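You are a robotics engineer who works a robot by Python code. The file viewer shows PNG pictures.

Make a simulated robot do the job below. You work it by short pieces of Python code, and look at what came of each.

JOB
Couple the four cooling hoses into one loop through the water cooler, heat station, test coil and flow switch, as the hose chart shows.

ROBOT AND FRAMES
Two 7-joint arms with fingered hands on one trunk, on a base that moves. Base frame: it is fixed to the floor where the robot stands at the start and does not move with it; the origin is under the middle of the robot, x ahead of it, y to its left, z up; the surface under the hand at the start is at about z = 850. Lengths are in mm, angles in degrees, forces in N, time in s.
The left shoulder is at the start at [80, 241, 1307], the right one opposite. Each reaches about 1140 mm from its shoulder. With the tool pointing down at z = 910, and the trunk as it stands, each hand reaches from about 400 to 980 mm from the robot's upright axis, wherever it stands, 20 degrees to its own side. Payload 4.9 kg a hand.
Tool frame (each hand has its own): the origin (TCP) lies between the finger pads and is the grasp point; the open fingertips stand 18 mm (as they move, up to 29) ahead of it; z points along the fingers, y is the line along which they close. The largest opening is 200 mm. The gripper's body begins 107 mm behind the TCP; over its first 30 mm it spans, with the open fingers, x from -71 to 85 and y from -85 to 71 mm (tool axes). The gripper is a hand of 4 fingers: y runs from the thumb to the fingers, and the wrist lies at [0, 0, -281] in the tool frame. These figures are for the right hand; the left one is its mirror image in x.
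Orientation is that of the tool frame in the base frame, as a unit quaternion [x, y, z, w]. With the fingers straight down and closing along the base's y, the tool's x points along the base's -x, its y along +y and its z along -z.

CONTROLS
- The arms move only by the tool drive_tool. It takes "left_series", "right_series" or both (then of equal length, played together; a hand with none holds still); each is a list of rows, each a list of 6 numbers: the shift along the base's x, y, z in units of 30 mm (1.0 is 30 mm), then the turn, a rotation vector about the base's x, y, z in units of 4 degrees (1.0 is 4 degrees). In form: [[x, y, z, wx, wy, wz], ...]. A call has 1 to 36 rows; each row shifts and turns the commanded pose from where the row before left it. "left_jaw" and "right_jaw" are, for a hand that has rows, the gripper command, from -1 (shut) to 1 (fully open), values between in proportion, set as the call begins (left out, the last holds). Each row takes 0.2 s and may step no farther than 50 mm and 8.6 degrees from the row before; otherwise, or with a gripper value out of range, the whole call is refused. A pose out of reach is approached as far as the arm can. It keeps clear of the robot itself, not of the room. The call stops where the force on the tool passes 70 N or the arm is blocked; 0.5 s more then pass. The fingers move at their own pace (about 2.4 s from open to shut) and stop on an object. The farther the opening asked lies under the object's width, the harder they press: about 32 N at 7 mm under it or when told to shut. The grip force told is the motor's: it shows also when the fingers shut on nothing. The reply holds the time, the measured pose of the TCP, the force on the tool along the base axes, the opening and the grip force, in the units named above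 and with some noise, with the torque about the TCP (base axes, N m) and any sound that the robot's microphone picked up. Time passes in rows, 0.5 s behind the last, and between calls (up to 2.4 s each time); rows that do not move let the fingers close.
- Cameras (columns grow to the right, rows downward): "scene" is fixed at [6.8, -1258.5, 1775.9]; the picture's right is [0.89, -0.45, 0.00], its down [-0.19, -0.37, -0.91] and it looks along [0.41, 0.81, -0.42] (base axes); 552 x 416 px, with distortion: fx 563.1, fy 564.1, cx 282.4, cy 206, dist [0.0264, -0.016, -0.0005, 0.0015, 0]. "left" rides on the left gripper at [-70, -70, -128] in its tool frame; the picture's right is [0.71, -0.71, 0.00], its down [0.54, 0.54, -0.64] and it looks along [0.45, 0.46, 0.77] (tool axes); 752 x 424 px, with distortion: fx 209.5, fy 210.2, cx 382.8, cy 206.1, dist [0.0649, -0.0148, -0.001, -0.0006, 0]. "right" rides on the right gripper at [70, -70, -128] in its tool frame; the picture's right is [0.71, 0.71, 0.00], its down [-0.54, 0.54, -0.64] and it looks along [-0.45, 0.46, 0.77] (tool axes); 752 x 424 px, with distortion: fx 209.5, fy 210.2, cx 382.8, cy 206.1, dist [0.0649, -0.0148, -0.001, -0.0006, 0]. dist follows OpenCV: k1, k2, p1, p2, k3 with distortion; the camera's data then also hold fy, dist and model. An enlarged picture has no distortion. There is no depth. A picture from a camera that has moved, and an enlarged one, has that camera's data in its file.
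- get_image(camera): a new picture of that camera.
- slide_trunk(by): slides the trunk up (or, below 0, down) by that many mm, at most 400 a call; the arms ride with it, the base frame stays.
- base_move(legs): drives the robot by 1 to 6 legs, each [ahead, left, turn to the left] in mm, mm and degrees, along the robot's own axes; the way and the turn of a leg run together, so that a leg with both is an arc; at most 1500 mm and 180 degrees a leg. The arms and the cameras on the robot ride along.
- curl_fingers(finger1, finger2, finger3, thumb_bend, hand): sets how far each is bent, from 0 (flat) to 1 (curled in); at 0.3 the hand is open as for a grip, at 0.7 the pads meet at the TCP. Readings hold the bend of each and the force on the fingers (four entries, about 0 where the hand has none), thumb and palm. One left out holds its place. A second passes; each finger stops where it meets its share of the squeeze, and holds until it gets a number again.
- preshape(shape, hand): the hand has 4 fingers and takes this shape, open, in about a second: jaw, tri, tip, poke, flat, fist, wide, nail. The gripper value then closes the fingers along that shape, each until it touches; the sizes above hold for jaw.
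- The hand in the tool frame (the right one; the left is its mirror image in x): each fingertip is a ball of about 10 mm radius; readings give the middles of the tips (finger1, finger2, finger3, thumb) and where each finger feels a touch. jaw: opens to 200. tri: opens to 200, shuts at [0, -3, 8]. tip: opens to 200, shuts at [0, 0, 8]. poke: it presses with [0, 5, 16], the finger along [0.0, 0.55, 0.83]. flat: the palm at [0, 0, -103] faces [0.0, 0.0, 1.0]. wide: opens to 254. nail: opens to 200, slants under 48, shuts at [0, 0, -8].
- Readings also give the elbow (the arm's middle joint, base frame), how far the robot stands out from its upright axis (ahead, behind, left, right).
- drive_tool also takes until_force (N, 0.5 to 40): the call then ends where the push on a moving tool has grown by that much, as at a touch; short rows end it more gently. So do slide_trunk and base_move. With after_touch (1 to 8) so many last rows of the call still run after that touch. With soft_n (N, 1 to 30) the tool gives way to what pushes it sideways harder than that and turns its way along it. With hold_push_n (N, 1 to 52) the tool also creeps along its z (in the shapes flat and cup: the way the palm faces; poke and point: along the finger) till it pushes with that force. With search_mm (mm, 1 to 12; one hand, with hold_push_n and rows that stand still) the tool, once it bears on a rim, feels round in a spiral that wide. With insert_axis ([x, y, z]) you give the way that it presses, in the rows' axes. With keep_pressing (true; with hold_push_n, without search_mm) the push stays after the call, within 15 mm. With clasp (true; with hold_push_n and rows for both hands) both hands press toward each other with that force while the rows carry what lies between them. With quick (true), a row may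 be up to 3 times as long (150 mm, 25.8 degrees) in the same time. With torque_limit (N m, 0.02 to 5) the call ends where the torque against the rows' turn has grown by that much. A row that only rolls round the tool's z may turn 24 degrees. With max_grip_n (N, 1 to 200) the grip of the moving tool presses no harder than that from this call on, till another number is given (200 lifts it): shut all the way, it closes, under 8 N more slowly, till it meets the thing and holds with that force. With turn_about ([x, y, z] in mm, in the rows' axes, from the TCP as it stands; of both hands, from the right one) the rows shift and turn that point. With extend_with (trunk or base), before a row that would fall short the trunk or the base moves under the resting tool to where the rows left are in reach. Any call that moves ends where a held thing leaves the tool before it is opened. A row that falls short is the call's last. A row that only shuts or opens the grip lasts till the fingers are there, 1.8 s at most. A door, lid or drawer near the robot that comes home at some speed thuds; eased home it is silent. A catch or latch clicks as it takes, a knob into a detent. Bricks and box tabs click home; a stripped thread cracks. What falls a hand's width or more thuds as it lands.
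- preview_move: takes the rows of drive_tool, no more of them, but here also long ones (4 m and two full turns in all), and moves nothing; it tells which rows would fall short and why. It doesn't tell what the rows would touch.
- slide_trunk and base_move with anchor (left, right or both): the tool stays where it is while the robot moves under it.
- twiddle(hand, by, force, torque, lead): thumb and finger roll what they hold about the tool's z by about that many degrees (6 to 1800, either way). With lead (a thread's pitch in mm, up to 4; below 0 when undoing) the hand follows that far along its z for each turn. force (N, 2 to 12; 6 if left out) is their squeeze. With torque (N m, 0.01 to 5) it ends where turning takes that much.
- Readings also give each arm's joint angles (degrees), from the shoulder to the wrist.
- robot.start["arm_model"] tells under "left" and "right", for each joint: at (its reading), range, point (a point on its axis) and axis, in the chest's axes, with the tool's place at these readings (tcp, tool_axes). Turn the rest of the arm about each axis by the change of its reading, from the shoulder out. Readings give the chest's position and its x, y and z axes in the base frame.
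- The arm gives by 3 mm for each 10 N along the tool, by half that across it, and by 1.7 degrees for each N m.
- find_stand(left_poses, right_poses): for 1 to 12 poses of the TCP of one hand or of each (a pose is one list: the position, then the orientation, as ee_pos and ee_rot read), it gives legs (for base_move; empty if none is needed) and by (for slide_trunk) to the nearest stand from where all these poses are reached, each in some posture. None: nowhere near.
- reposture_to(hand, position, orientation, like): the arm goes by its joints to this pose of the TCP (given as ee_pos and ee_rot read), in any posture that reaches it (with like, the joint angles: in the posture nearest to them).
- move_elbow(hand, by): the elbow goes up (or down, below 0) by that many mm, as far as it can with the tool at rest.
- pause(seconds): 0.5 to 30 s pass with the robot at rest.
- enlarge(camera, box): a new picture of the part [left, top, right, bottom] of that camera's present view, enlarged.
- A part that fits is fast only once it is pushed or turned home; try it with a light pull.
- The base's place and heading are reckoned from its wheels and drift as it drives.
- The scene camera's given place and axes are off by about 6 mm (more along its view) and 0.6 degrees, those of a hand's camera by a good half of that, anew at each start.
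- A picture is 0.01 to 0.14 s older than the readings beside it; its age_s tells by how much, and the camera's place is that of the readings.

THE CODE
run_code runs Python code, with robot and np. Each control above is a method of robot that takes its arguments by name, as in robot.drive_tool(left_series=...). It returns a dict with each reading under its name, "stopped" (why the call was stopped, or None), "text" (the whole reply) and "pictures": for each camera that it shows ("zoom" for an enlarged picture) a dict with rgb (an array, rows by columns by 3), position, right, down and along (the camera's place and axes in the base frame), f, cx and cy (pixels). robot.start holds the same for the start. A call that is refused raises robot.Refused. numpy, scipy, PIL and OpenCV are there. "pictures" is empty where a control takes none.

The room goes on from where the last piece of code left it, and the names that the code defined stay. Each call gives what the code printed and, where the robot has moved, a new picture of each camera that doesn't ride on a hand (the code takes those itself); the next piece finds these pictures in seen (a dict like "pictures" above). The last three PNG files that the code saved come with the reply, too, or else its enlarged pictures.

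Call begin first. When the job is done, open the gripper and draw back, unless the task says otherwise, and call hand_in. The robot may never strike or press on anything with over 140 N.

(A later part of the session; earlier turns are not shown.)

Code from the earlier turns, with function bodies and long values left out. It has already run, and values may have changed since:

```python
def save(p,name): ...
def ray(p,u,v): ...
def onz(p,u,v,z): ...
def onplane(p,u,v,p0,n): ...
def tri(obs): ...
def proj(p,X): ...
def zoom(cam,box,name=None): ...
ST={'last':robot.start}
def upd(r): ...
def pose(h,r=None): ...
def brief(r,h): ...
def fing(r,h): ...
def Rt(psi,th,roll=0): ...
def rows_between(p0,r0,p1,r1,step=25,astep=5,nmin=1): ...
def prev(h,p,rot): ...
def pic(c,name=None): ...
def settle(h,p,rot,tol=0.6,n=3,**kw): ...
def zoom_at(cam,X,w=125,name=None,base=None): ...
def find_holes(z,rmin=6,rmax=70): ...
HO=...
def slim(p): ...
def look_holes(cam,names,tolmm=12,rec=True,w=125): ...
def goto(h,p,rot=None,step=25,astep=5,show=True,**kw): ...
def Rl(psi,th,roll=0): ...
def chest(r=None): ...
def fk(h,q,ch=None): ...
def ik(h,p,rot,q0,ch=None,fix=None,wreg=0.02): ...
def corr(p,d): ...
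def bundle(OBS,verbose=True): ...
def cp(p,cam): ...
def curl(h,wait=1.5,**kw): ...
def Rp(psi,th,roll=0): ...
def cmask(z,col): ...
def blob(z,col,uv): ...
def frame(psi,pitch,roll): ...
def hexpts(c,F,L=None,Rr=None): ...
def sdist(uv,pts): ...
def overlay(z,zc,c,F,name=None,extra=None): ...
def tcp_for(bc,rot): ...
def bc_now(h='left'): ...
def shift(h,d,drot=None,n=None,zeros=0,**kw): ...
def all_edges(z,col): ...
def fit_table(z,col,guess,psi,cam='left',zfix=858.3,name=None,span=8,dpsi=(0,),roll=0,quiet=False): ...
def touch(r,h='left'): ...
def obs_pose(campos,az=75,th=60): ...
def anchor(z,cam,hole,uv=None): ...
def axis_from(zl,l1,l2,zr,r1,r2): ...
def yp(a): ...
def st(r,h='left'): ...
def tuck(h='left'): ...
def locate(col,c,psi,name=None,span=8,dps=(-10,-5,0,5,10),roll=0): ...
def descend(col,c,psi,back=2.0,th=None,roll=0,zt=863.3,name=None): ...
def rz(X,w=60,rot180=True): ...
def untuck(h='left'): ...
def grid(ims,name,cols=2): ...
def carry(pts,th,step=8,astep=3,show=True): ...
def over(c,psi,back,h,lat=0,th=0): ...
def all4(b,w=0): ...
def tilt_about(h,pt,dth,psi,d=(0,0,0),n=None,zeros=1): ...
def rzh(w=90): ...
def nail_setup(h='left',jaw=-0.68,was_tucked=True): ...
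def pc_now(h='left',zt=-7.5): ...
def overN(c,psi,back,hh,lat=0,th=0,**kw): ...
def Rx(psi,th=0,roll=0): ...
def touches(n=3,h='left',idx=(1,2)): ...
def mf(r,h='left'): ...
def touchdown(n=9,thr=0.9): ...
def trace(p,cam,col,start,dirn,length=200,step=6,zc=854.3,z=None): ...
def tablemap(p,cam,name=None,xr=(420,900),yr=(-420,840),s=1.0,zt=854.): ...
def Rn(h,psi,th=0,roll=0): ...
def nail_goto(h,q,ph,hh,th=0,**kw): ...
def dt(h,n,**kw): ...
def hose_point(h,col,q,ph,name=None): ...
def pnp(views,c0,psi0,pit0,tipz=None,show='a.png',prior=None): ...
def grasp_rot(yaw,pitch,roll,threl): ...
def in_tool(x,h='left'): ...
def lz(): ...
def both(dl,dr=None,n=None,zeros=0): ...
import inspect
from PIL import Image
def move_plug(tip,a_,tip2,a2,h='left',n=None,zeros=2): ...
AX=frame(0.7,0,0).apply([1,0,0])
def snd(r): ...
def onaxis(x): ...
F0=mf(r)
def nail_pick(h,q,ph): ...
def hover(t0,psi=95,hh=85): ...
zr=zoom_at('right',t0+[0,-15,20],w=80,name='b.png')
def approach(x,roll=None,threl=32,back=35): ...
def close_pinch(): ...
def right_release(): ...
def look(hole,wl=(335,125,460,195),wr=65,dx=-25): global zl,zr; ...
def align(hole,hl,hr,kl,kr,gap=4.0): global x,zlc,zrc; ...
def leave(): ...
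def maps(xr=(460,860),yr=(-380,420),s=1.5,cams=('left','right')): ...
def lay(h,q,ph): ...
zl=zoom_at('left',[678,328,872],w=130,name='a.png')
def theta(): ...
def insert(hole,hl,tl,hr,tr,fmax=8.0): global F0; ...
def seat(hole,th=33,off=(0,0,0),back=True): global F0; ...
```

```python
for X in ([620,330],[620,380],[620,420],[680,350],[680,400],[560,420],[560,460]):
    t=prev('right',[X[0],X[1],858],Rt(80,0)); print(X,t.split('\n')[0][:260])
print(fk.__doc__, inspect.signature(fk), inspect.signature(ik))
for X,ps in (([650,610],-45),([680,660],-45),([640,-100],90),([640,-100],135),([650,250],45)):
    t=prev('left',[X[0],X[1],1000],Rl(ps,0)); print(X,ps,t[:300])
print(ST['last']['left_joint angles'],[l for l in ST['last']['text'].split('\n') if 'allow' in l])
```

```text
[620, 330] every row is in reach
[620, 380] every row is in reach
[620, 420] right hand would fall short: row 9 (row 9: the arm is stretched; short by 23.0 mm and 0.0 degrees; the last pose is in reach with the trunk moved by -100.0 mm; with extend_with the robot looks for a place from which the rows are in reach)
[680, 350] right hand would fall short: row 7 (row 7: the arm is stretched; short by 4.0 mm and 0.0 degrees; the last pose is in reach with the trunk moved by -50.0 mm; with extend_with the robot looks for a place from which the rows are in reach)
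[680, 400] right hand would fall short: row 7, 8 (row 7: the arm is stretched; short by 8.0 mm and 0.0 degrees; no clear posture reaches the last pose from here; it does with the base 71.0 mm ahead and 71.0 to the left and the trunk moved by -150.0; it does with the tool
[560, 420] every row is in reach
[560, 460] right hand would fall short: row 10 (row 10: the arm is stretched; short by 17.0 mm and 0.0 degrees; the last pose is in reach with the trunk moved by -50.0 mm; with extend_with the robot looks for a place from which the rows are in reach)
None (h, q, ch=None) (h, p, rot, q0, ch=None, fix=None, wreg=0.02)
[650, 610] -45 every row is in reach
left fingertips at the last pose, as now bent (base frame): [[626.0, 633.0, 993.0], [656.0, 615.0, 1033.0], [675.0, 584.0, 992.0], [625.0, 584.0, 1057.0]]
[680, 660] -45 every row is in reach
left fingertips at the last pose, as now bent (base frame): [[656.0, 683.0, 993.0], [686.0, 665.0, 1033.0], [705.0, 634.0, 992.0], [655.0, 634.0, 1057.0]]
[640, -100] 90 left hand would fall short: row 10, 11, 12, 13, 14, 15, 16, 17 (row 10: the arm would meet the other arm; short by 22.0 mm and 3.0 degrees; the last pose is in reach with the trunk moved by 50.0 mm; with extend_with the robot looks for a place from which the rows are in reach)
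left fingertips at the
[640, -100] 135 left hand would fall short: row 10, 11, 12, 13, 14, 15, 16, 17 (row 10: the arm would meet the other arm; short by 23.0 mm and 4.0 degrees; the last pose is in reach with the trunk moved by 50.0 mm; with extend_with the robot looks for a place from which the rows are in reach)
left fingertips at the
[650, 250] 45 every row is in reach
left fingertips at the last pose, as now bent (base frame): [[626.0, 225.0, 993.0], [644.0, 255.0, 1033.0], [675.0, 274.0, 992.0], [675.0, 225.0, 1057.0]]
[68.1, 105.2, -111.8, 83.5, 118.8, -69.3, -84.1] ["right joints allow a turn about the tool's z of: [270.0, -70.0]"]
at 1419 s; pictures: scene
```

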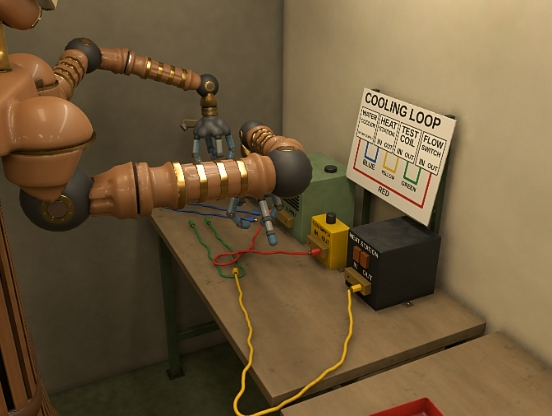

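```python
r=goto('right',[600,-420,1080],Rt(85,0),step=25,astep=4)
untuck('left')
r=upd(robot.preshape(shape='nail',hand='left')); r=dt('left',8,jaw=-0.72,max_grip_n=5); st(r)
r=goto('left',[560,660,1020],Rl(-45,0),step=15,astep=4); r=upd(robot.pause(seconds=0.5))
ps=maps(xr=(420,860),yr=(400,880),s=2,cams=('left',))
```

```text
goto right pos [ 599.8 -420.8 1079.8] err [-0.2 -0.8 -0.2] aerr [ 0.   0.  -0.4] F [0.7, 0.5, -0.4] stop None elbow [252.2, -655.4, 1392.7] J [72.8, 95.2, -92.8, 112.9, 93.6, -85.2, -135.0] []
t 1438.2 bend [0.0, 0.7, 0.0, 0.59] ff [0.0, 0.1, 0.0, 0.1, 0.0] tips [[-145.6, -0.3, -12.6], [0.5, 23.8, -7.8], [145.8, -0.2, -13.4], [0.2, -23.5, -8.1]] [] F [0.0, 0.08, -0.14] 
goto left pos [ 559.   661.5 1018.5] err [-1.   1.5 -1.5] aerr [-0.2  0.2 -0. ] F [-0.5, -0.1, 0.4] stop None elbow [172.6, 672.3, 1453.4] J [83.2, 104.8, -112.4, 96.2, 103.5, -66.9, -127.8] []
at 1442 s; pictures: scene, b.png, a.png
```

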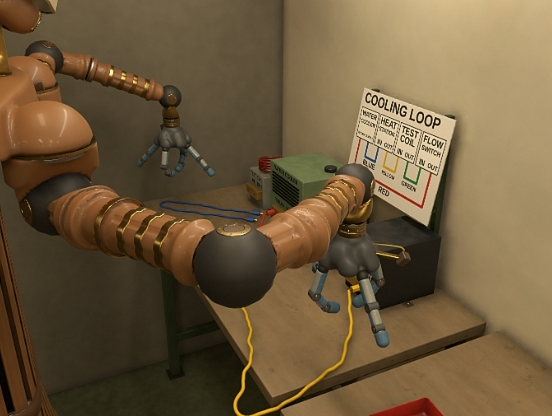

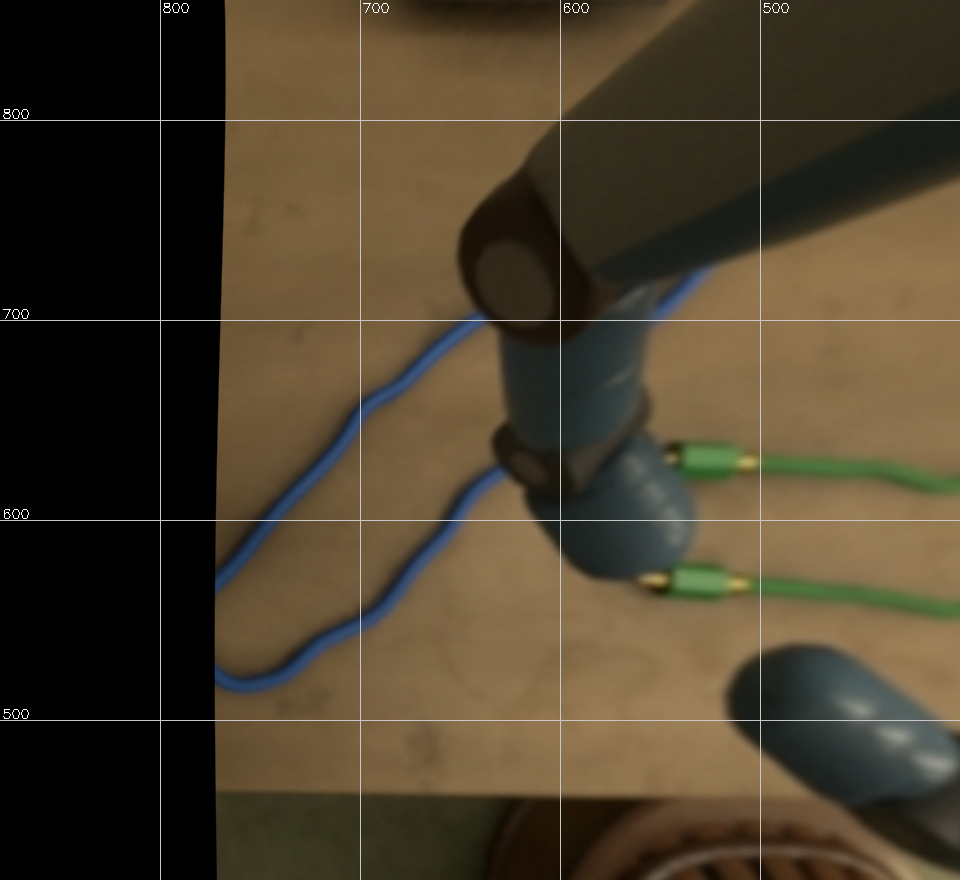

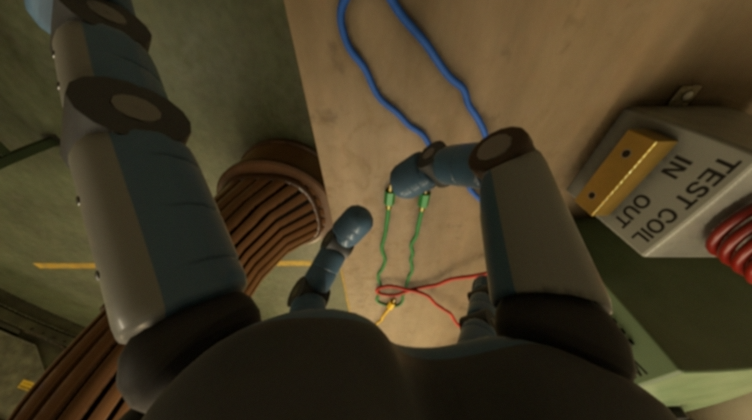

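```python
r=nail_goto('left',[560,687],-30,50,step=12); r=upd(robot.pause(seconds=0.5)); print(r['left_elbow'])
q=hose_point('left','blue',np.array([560,687.]),-45,name='z.png'); print(q)
if q is not None:
    r=nail_pick('left',q,-30)
    r=nail_goto('left',[520,640],-20,110,step=8,astep=2); r=upd(robot.pause(seconds=0.5)); st(r)
pic('left','a.png'); zoom('scene',[120,120,320,270],'c.png')
```

```text
[193.7, 677.2, 1377.4]
hose [[-8.0, -0.4, 6.7], [-4.0, -0.5, 6.5], [0.0, -0.5, 6.5], [4.0, -0.1, 6.7], [8.0, 0.5, 6.5]]
[559.9 686.9 854.3]
pre [560.5 688.4 868. ] [ 0.2 -0.2 -0.2]
press [559.8 686.8 858.4] [0.2 0.  0.6]
press [559.9 687.  858.7] [-0.8 -0.5  3. ]
t 1453.0 bend [0.17, 0.74, 0.13, 0.65] ff [0.0, 0.3, 3.0, 0.0, 0.1] tips [[-128.5, -0.7, -0.5], [0.0, 10.4, -7.2], [133.7, -0.6, -4.4], [-0.6, -10.8, -7.2]] ['left_touch: [-, [-3.2, 7.4, 2.3], [133.7, -0.5, 3.8], -]'] F [-0.19, 0.06, 3.56] 
t 1455.3 bend [0.17, 0.74, 0.17, 0.65] ff [0.0, 0.1, 0.0, 0.0, 0.0] tips [[-127.8, 0.0, 0.7], [0.6, 10.9, -6.9], [127.8, 0.4, -0.1], [-0.6, -10.8, -7.2]] [] F [-0.24, 0.04, -0.18] 
t 1459.1 bend [0.22, 0.74, 0.22, 0.65] ff [0.0, 0.1, 0.1, 0.0, 0.1] tips [[-122.4, 0.2, 4.5], [0.6, 10.9, -6.9], [121.3, -0.4, 3.9], [-0.6, -10.8, -7.2]] [] F [-0.23, -0.15, -0.53]
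at 1459 s; pictures: scene, z.png, a.png, c.png
```

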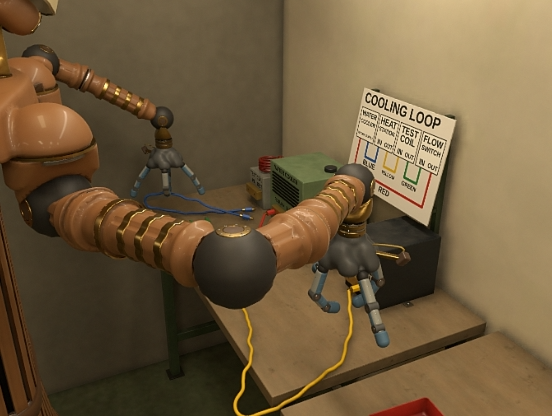

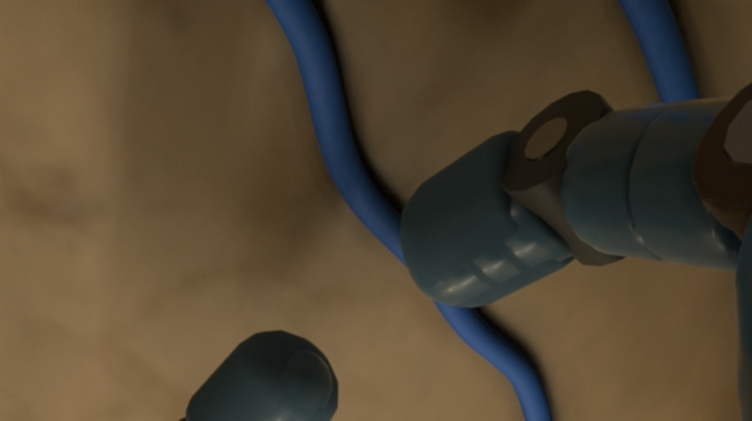

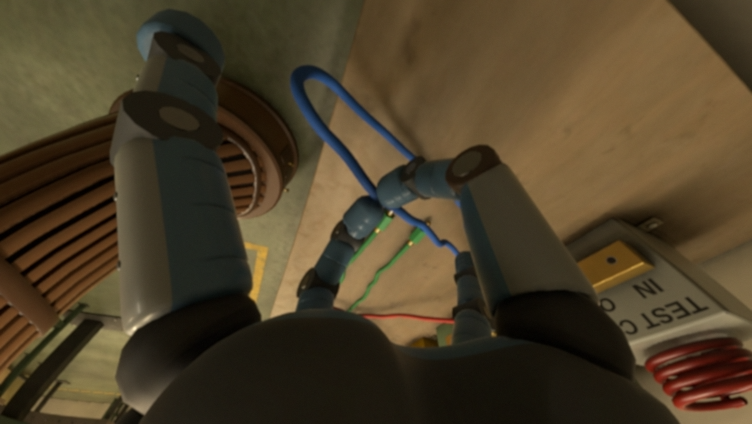

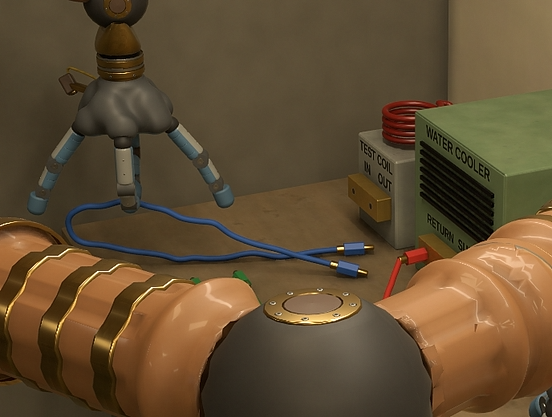

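```python
r=goto('right',[520,-620,1150],Rt(80,0),step=25,astep=4,show=False)
ims=[]
for X,ps,hh in (([520,560],-5,250),([540,420],25,360),([590,260],60,420)):
    r=nail_goto('left',X,ps,hh,step=10,astep=2.5); r=upd(robot.pause(seconds=0.5)); print(r['left_elbow'],mf(r)); ims.append(zoom('scene',[120,90,380,285])['rgb'])
ims.append(pic('left')['rgb']); grid(ims,'a.png')
```

```text
[135.6, 661.9, 1494.6] [ 0.1  0.  -0.9]
[187.1, 650.7, 1497.3] [-0.1  0.2 -0.6]
[325.9, 584.0, 1507.6] [-0.1  0.3 -1.3]
at 1477 s; pictures: scene, a.png
```

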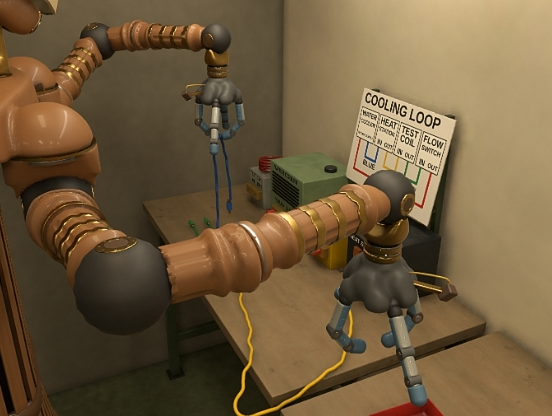

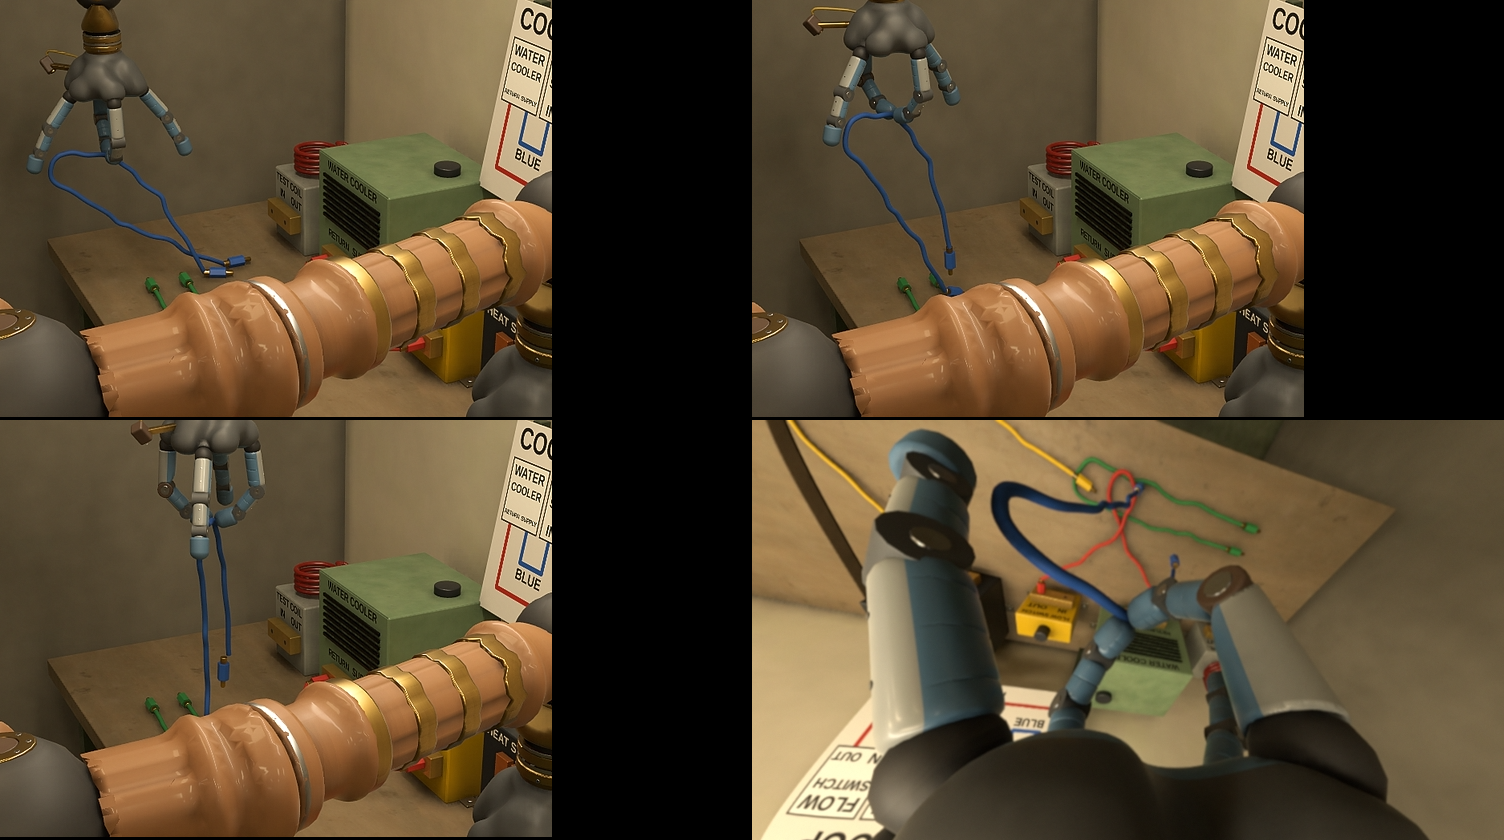

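```python
ims=[]
r=goto('right',[430,-700,1150],Rt(70,0),step=25,astep=4,show=False)
for X,ps,hh in (([590,260],70,540),([625,110],90,540),([625,70],90,440),([625,-60],90,340)):
    r=nail_goto('left',X,ps,hh,step=10,astep=2.5); r=upd(robot.pause(seconds=1)); print(r['left_elbow'],mf(r)); ims.append(zoom('scene',[140,120,400,315])['rgb'])
grid(ims,'a.png'); pic('left','b.png')
```

```text
[321.0, 560.9, 1554.0] [-0.1  0.1 -0.9]
[419.1, 460.7, 1558.3] [-0.1  0.1 -1. ]
[445.7, 447.3, 1514.4] [-0.1  0.4 -1. ]
[502.2, 339.4, 1470.5] [ 0.  -0.2 -0.8]
at 1499 s; pictures: scene, a.png, b.png
```

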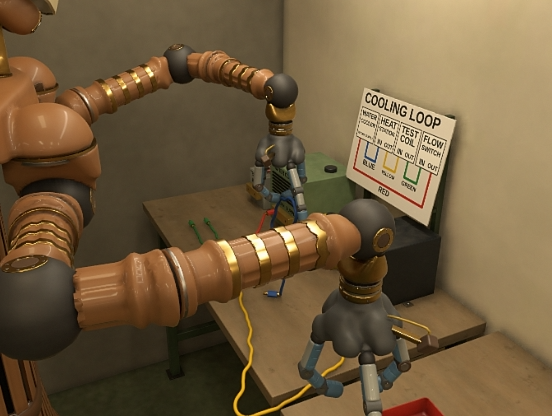

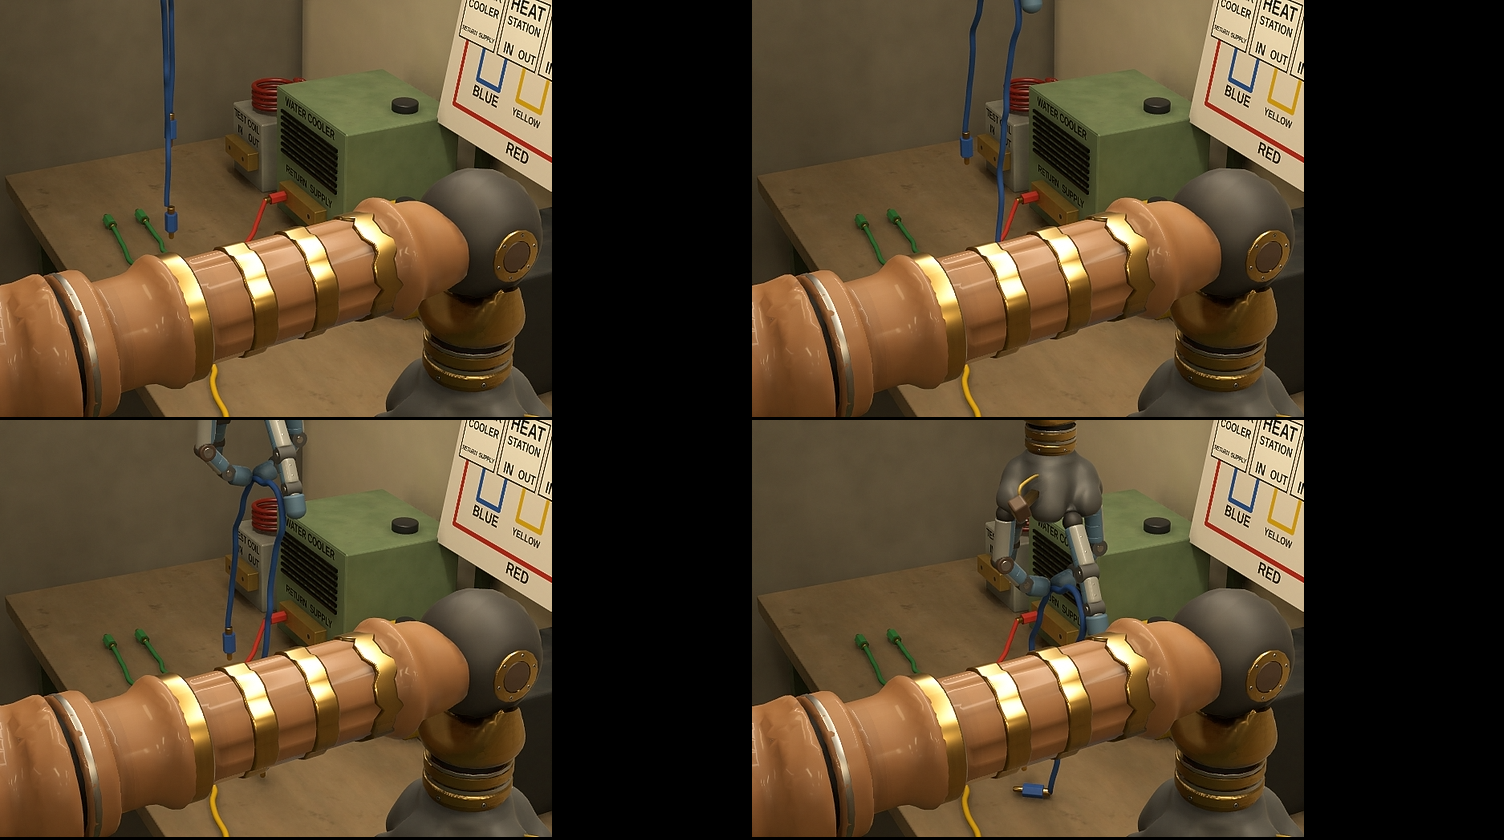

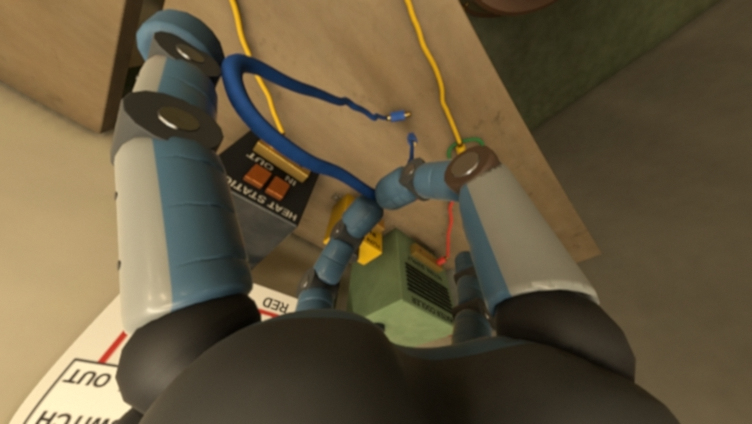

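```python
ims=[]
for X,ps,hh in (([645,-140],90,230),([680,-185],90,120),([700,-190],90,45)):
    r=nail_goto('left',X,ps,hh,step=10,astep=2.5); r=upd(robot.pause(seconds=0.5)); print(r['left_elbow'],mf(r)); ims.append(pic('left')['rgb'])
ims.append(zoom('scene',[200,200,420,365])['rgb']); grid(ims,'a.png')
```

```text
[524.3, 257.8, 1401.6] [ 0.2 -0.3 -0.3]
[527.0, 197.1, 1332.3] [-0.2  0.1 -0.2]
[519.1, 172.6, 1289.1] [0.  0.1 0.5]
at 1510 s; pictures: scene, a.png
```

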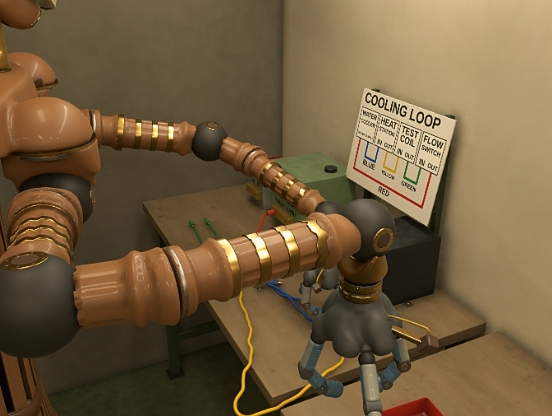

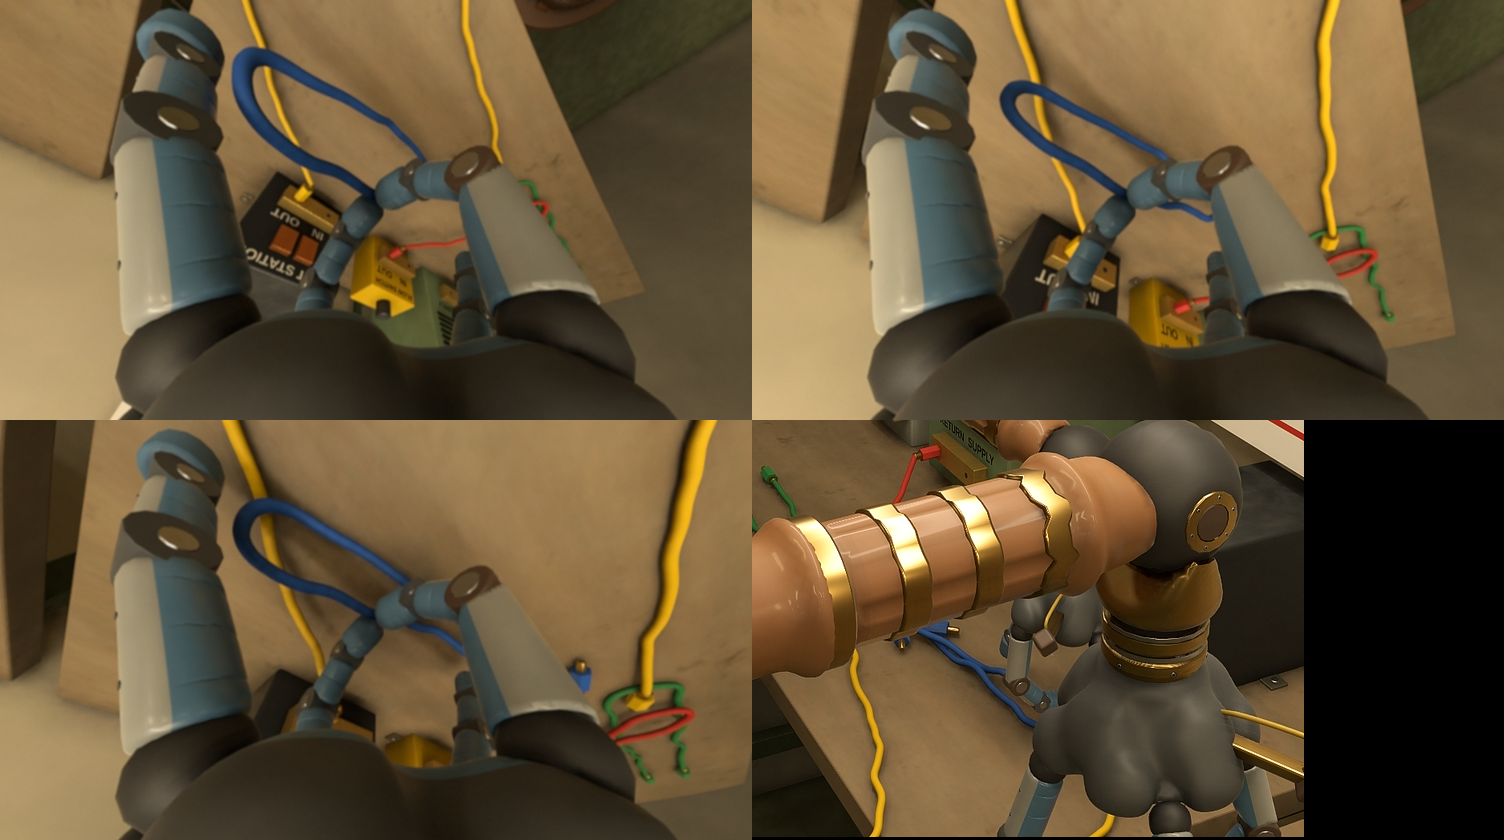

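```python
r=nail_goto('left',[705,-190],90,24,step=8); r=dt('left',6,jaw=-0.72); r=shift('left',[0,0,70],n=6)
r=goto('left',[660,-60,1060],Rl(90,0),show=False); r=upd(robot.pause(seconds=0.6)); a=pic('left')
r=goto('left',[640,150,1080],Rl(90,0),show=False); r=upd(robot.pause(seconds=0.6))
r=goto('right',[640,-330,1050],Rt(85,0),show=False); r=upd(robot.pause(seconds=0.6)); b=pic('right')
Image.fromarray(np.vstack([tablemap(a,'left',None,xr=(460,860),yr=(-400,300),s=1.5),tablemap(b,'right',None,xr=(460,860),yr=(-400,300),s=1.5)])).save('b.png'); zoom('scene',[200,220,400,370],'c.png')
```

```text
at 1526 s; pictures: scene, b.png, c.png
```

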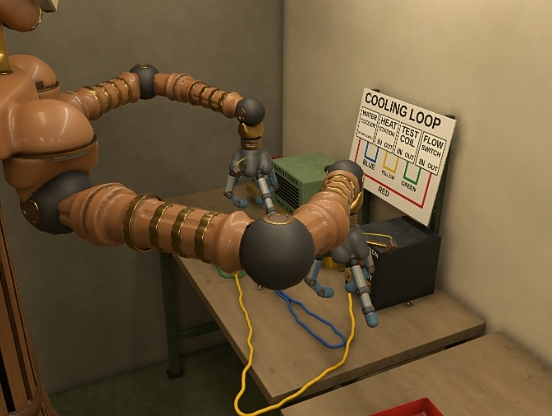

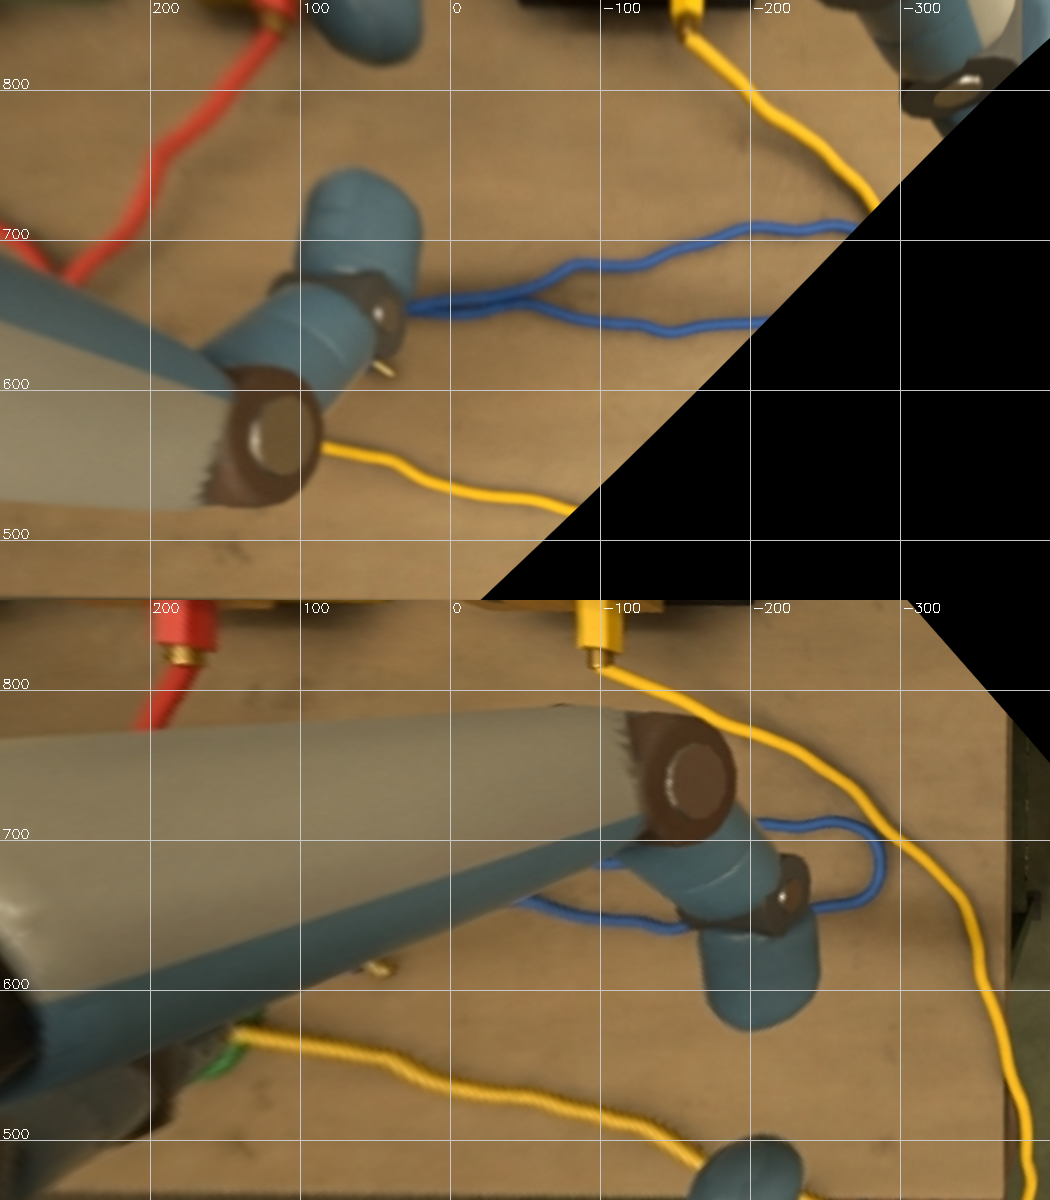

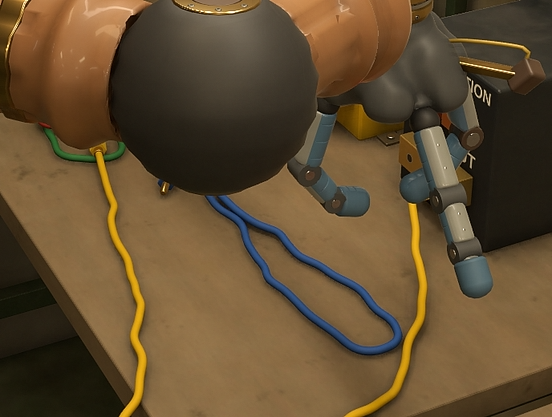

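```python
r=goto('left',[640,330,1080],Rp(95,-10),show=False)
r=upd(robot.preshape(shape='jaw',hand='left')); r=dt('left',3,jaw=1,max_grip_n=200); tuck('left')
r=dt('right',3,jaw=-0.78)
r=goto('right',[680,-130,980],Rt(88,0),show=False)
r=nail_goto('right',[683,-112],88,50,step=12); r=upd(robot.pause(seconds=0.5))
q=hose_point('right','blue',np.array([684,-112.]),95,name='z.png'); print(q)
ps=maps(xr=(540,800),yr=(-320,200),s=2)
```

```text
fingers bend [0.62, 0.87, 0.62, 1.0] ff [0.1, 0.0, 0.0, 0.1, 0.0, 0.0] tips [[-30.0, 0.5, 7.9], [0.6, -7.4, -31.6], [29.5, 0.0, 8.1], [0.5, 35.3, -55.0]] w 63.1
hose [[-8.0, 0.5, 7.4], [-4.0, 0.5, 7.5], [0.0, 0.4, 7.3], [4.0, -0.0, 7.5], [8.0, -0.3, 7.2]]
[ 683.8 -112.   854.3]
at 1553 s; pictures: scene, z.png, b.png, a.png
```

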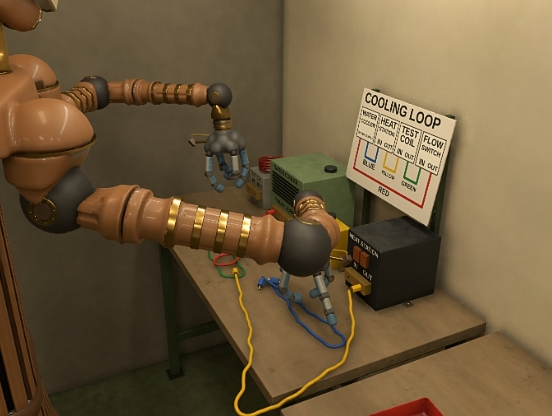

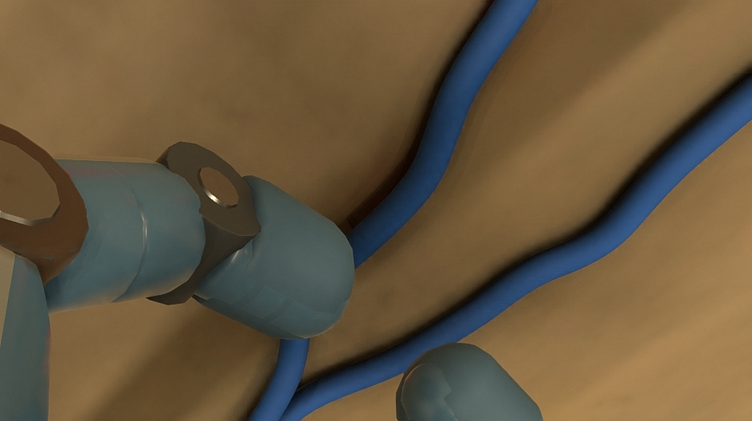

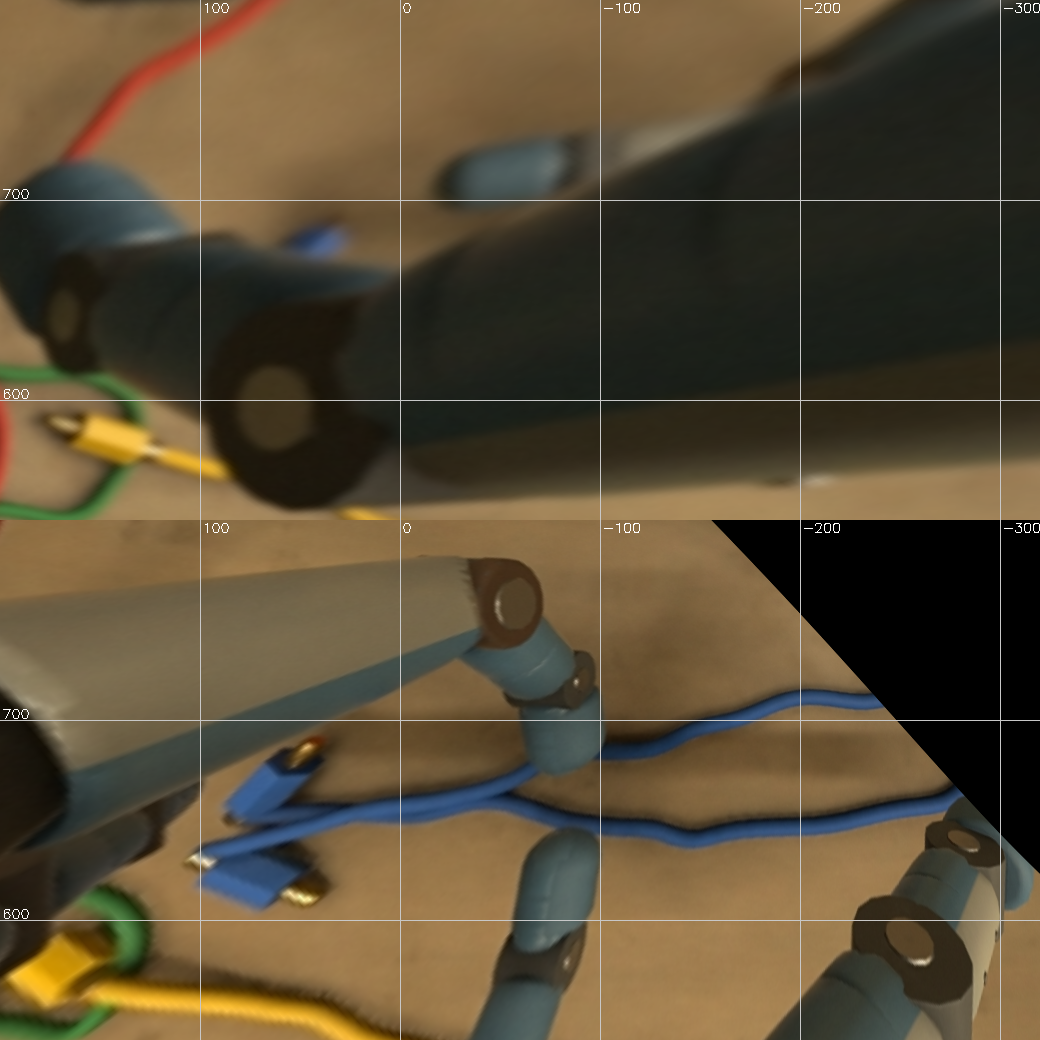

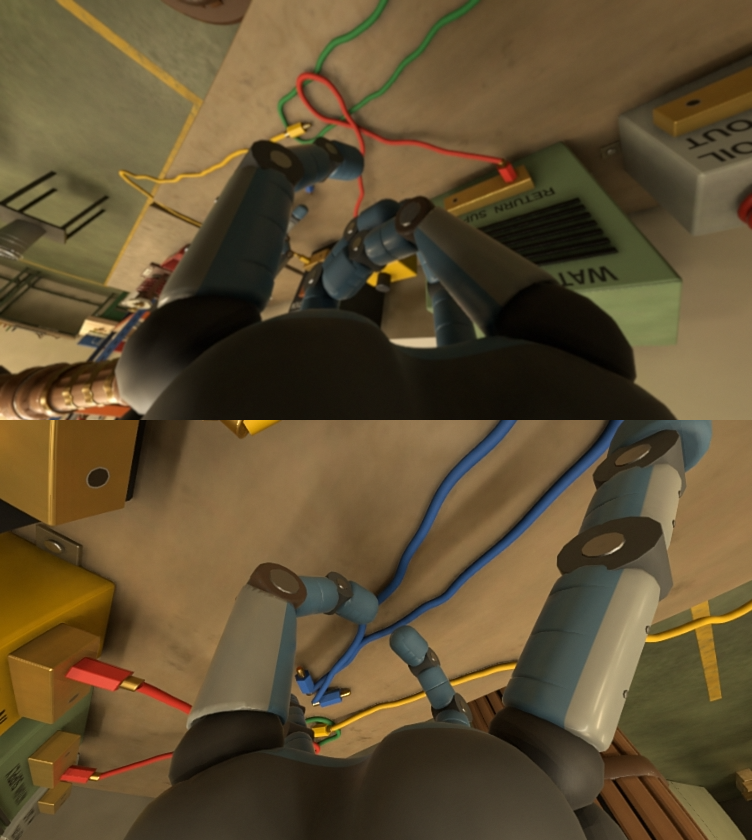

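```python
r=nail_pick('right',q,84)
r=nail_goto('right',[690,-105],72,150,10,step=8,astep=2); r=upd(robot.pause(seconds=0.5))
r=nail_goto('right',[690,-125],70,122,10,step=6,astep=2)
r=nail_goto('right',[690,-150],70,110,10,step=6,astep=2); r=upd(robot.pause(seconds=1)); st(r,'right')
r=goto('left',[705,110,1000],Rp(95,-10),step=15,astep=4,show=False); r=upd(robot.pause(seconds=0.6))
a=pic('left'); b=pic('right'); grid([a['rgb'],b['rgb']],'a.png',cols=1); zoom('scene',[220,220,380,340],'b.png')
```

```text
pre [ 685.8 -111.4  865.6] [ 0.4 -0.1 -0.4]
press [ 684.9 -111.8  860.8] [-0.1 -0.4  1.7]
t 1560.6 bend [0.16, 0.73, 0.17, 0.65] ff [3.5, 0.0, 3.5, 0.0, 0.1] tips [[130.3, 0.1, -1.0], [0.3, 12.7, -6.4], [-129.6, 0.4, 0.1], [0.8, -10.0, -6.7]] ['right_touch: [[130.9, 0.2, 6.2], -, [-128.5, -0.7, 8.5], -]'] F [-1.4, 0.15, 4.77] 
t 1562.6 bend [0.23, 0.73, 0.23, 0.65] ff [0.1, 0.1, 0.0, 0.1, 0.0] tips [[121.1, 0.5, 4.0], [0.3, 12.7, -6.4], [-121.6, -1.3, 4.0], [0.8, -10.0, -6.7]] [] F [-0.3, 0.08, -0.29] 
t 1571.2 bend [0.23, 0.73, 0.23, 0.65] ff [0.1, 0.1, 0.0, 0.0, 0.1] tips [[121.1, 0.5, 4.0], [0.3, 12.7, -6.4], [-121.6, -1.3, 4.0], [0.8, -10.0, -6.7]] [] F [-0.19, 0.18, -0.46]
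at 1576 s; pictures: scene, a.png, b.png
```

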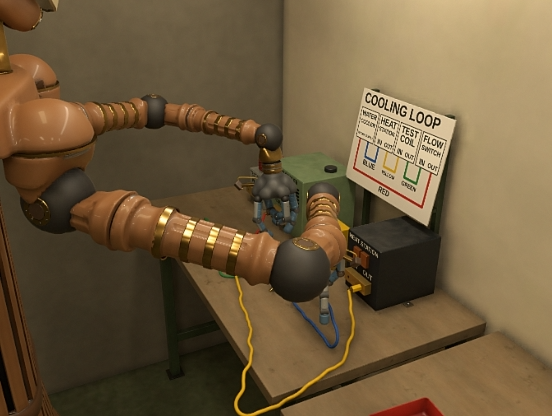

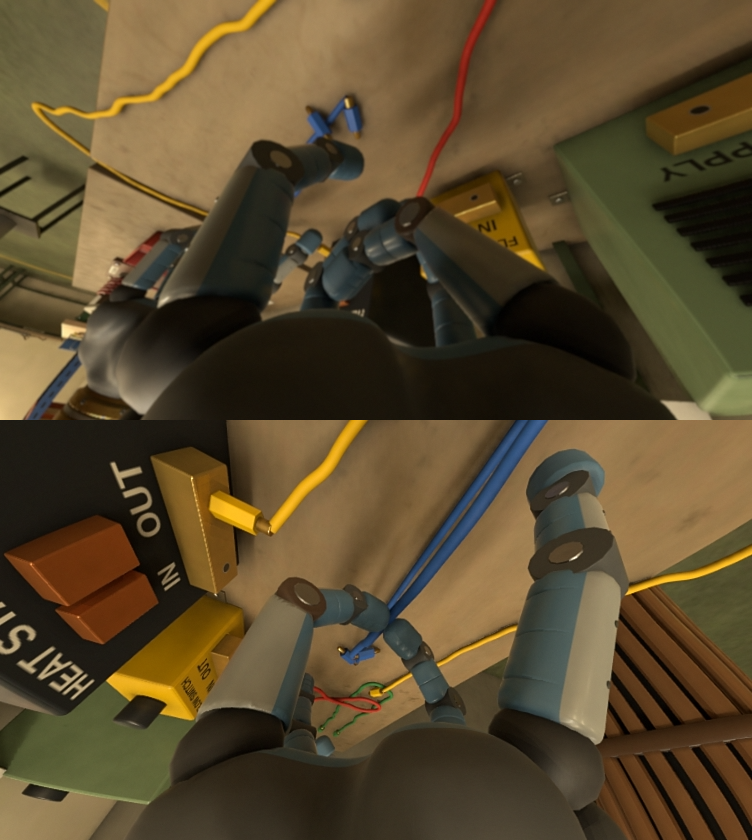

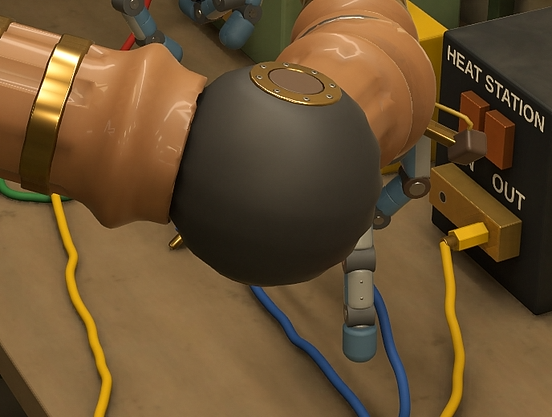

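```python
ims=[zoom('left',[270,70,430,160])['rgb']]
for X,hh in (([695,-140],140),([700,-135],165),([705,-135],185)):
    r=nail_goto('right',X,72,hh,10,step=6,astep=2); r=upd(robot.pause(seconds=0.8)); ims.append(zoom('left',[270,80,430,170])['rgb'])
grid(ims,'a.png'); pic('right','b.png')
```

```text
at 1585 s; pictures: scene, a.png, b.png
```

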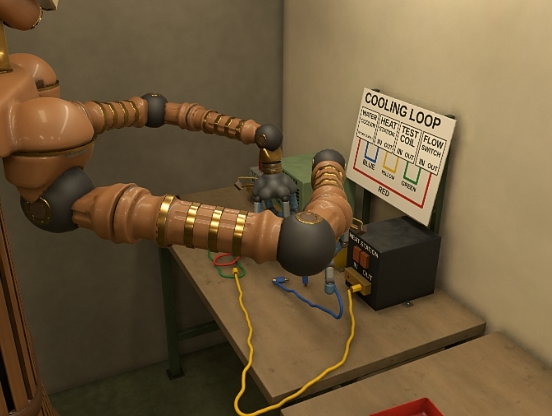

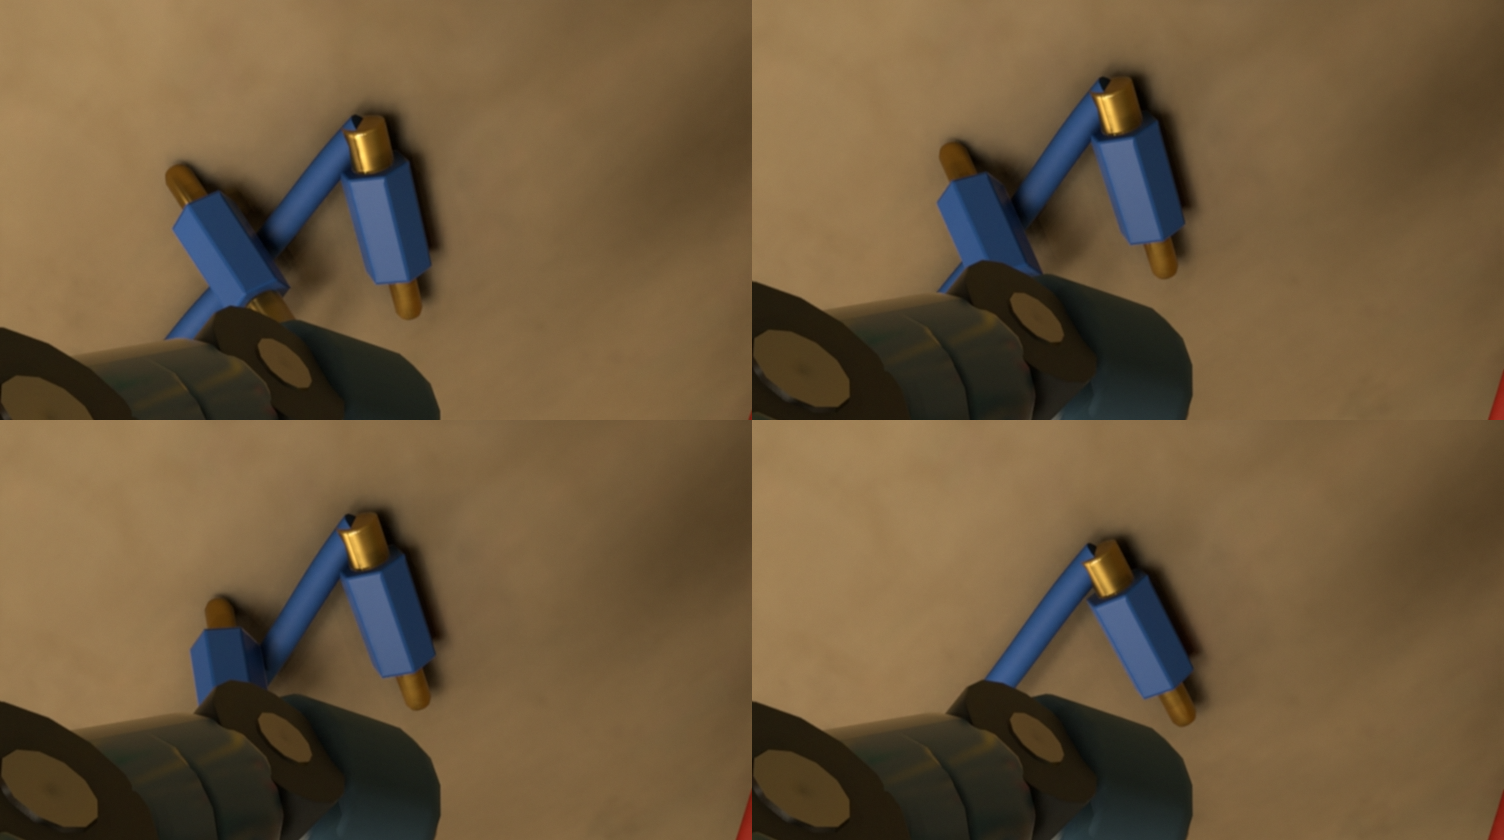

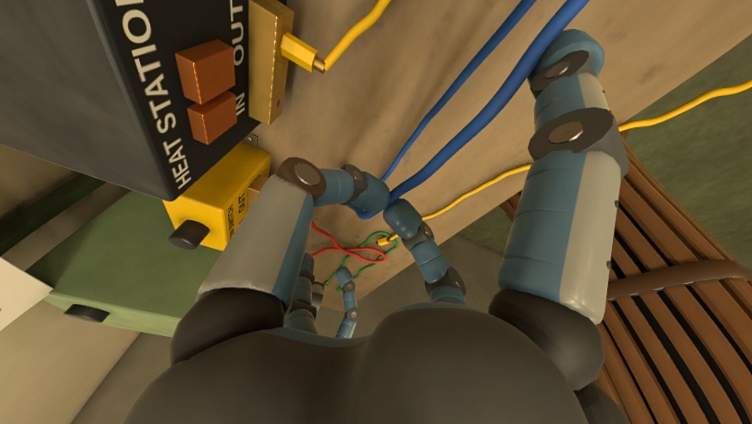

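```python
r=goto('left',[725,60,1000],Rp(95,-10),step=12,astep=4,show=False); r=upd(robot.pause(seconds=0.6))
a=pic('left','a.png'); zoom('scene',[260,250,360,325],'b.png')
```

```text
at 1590 s; pictures: scene, a.png, b.png
```

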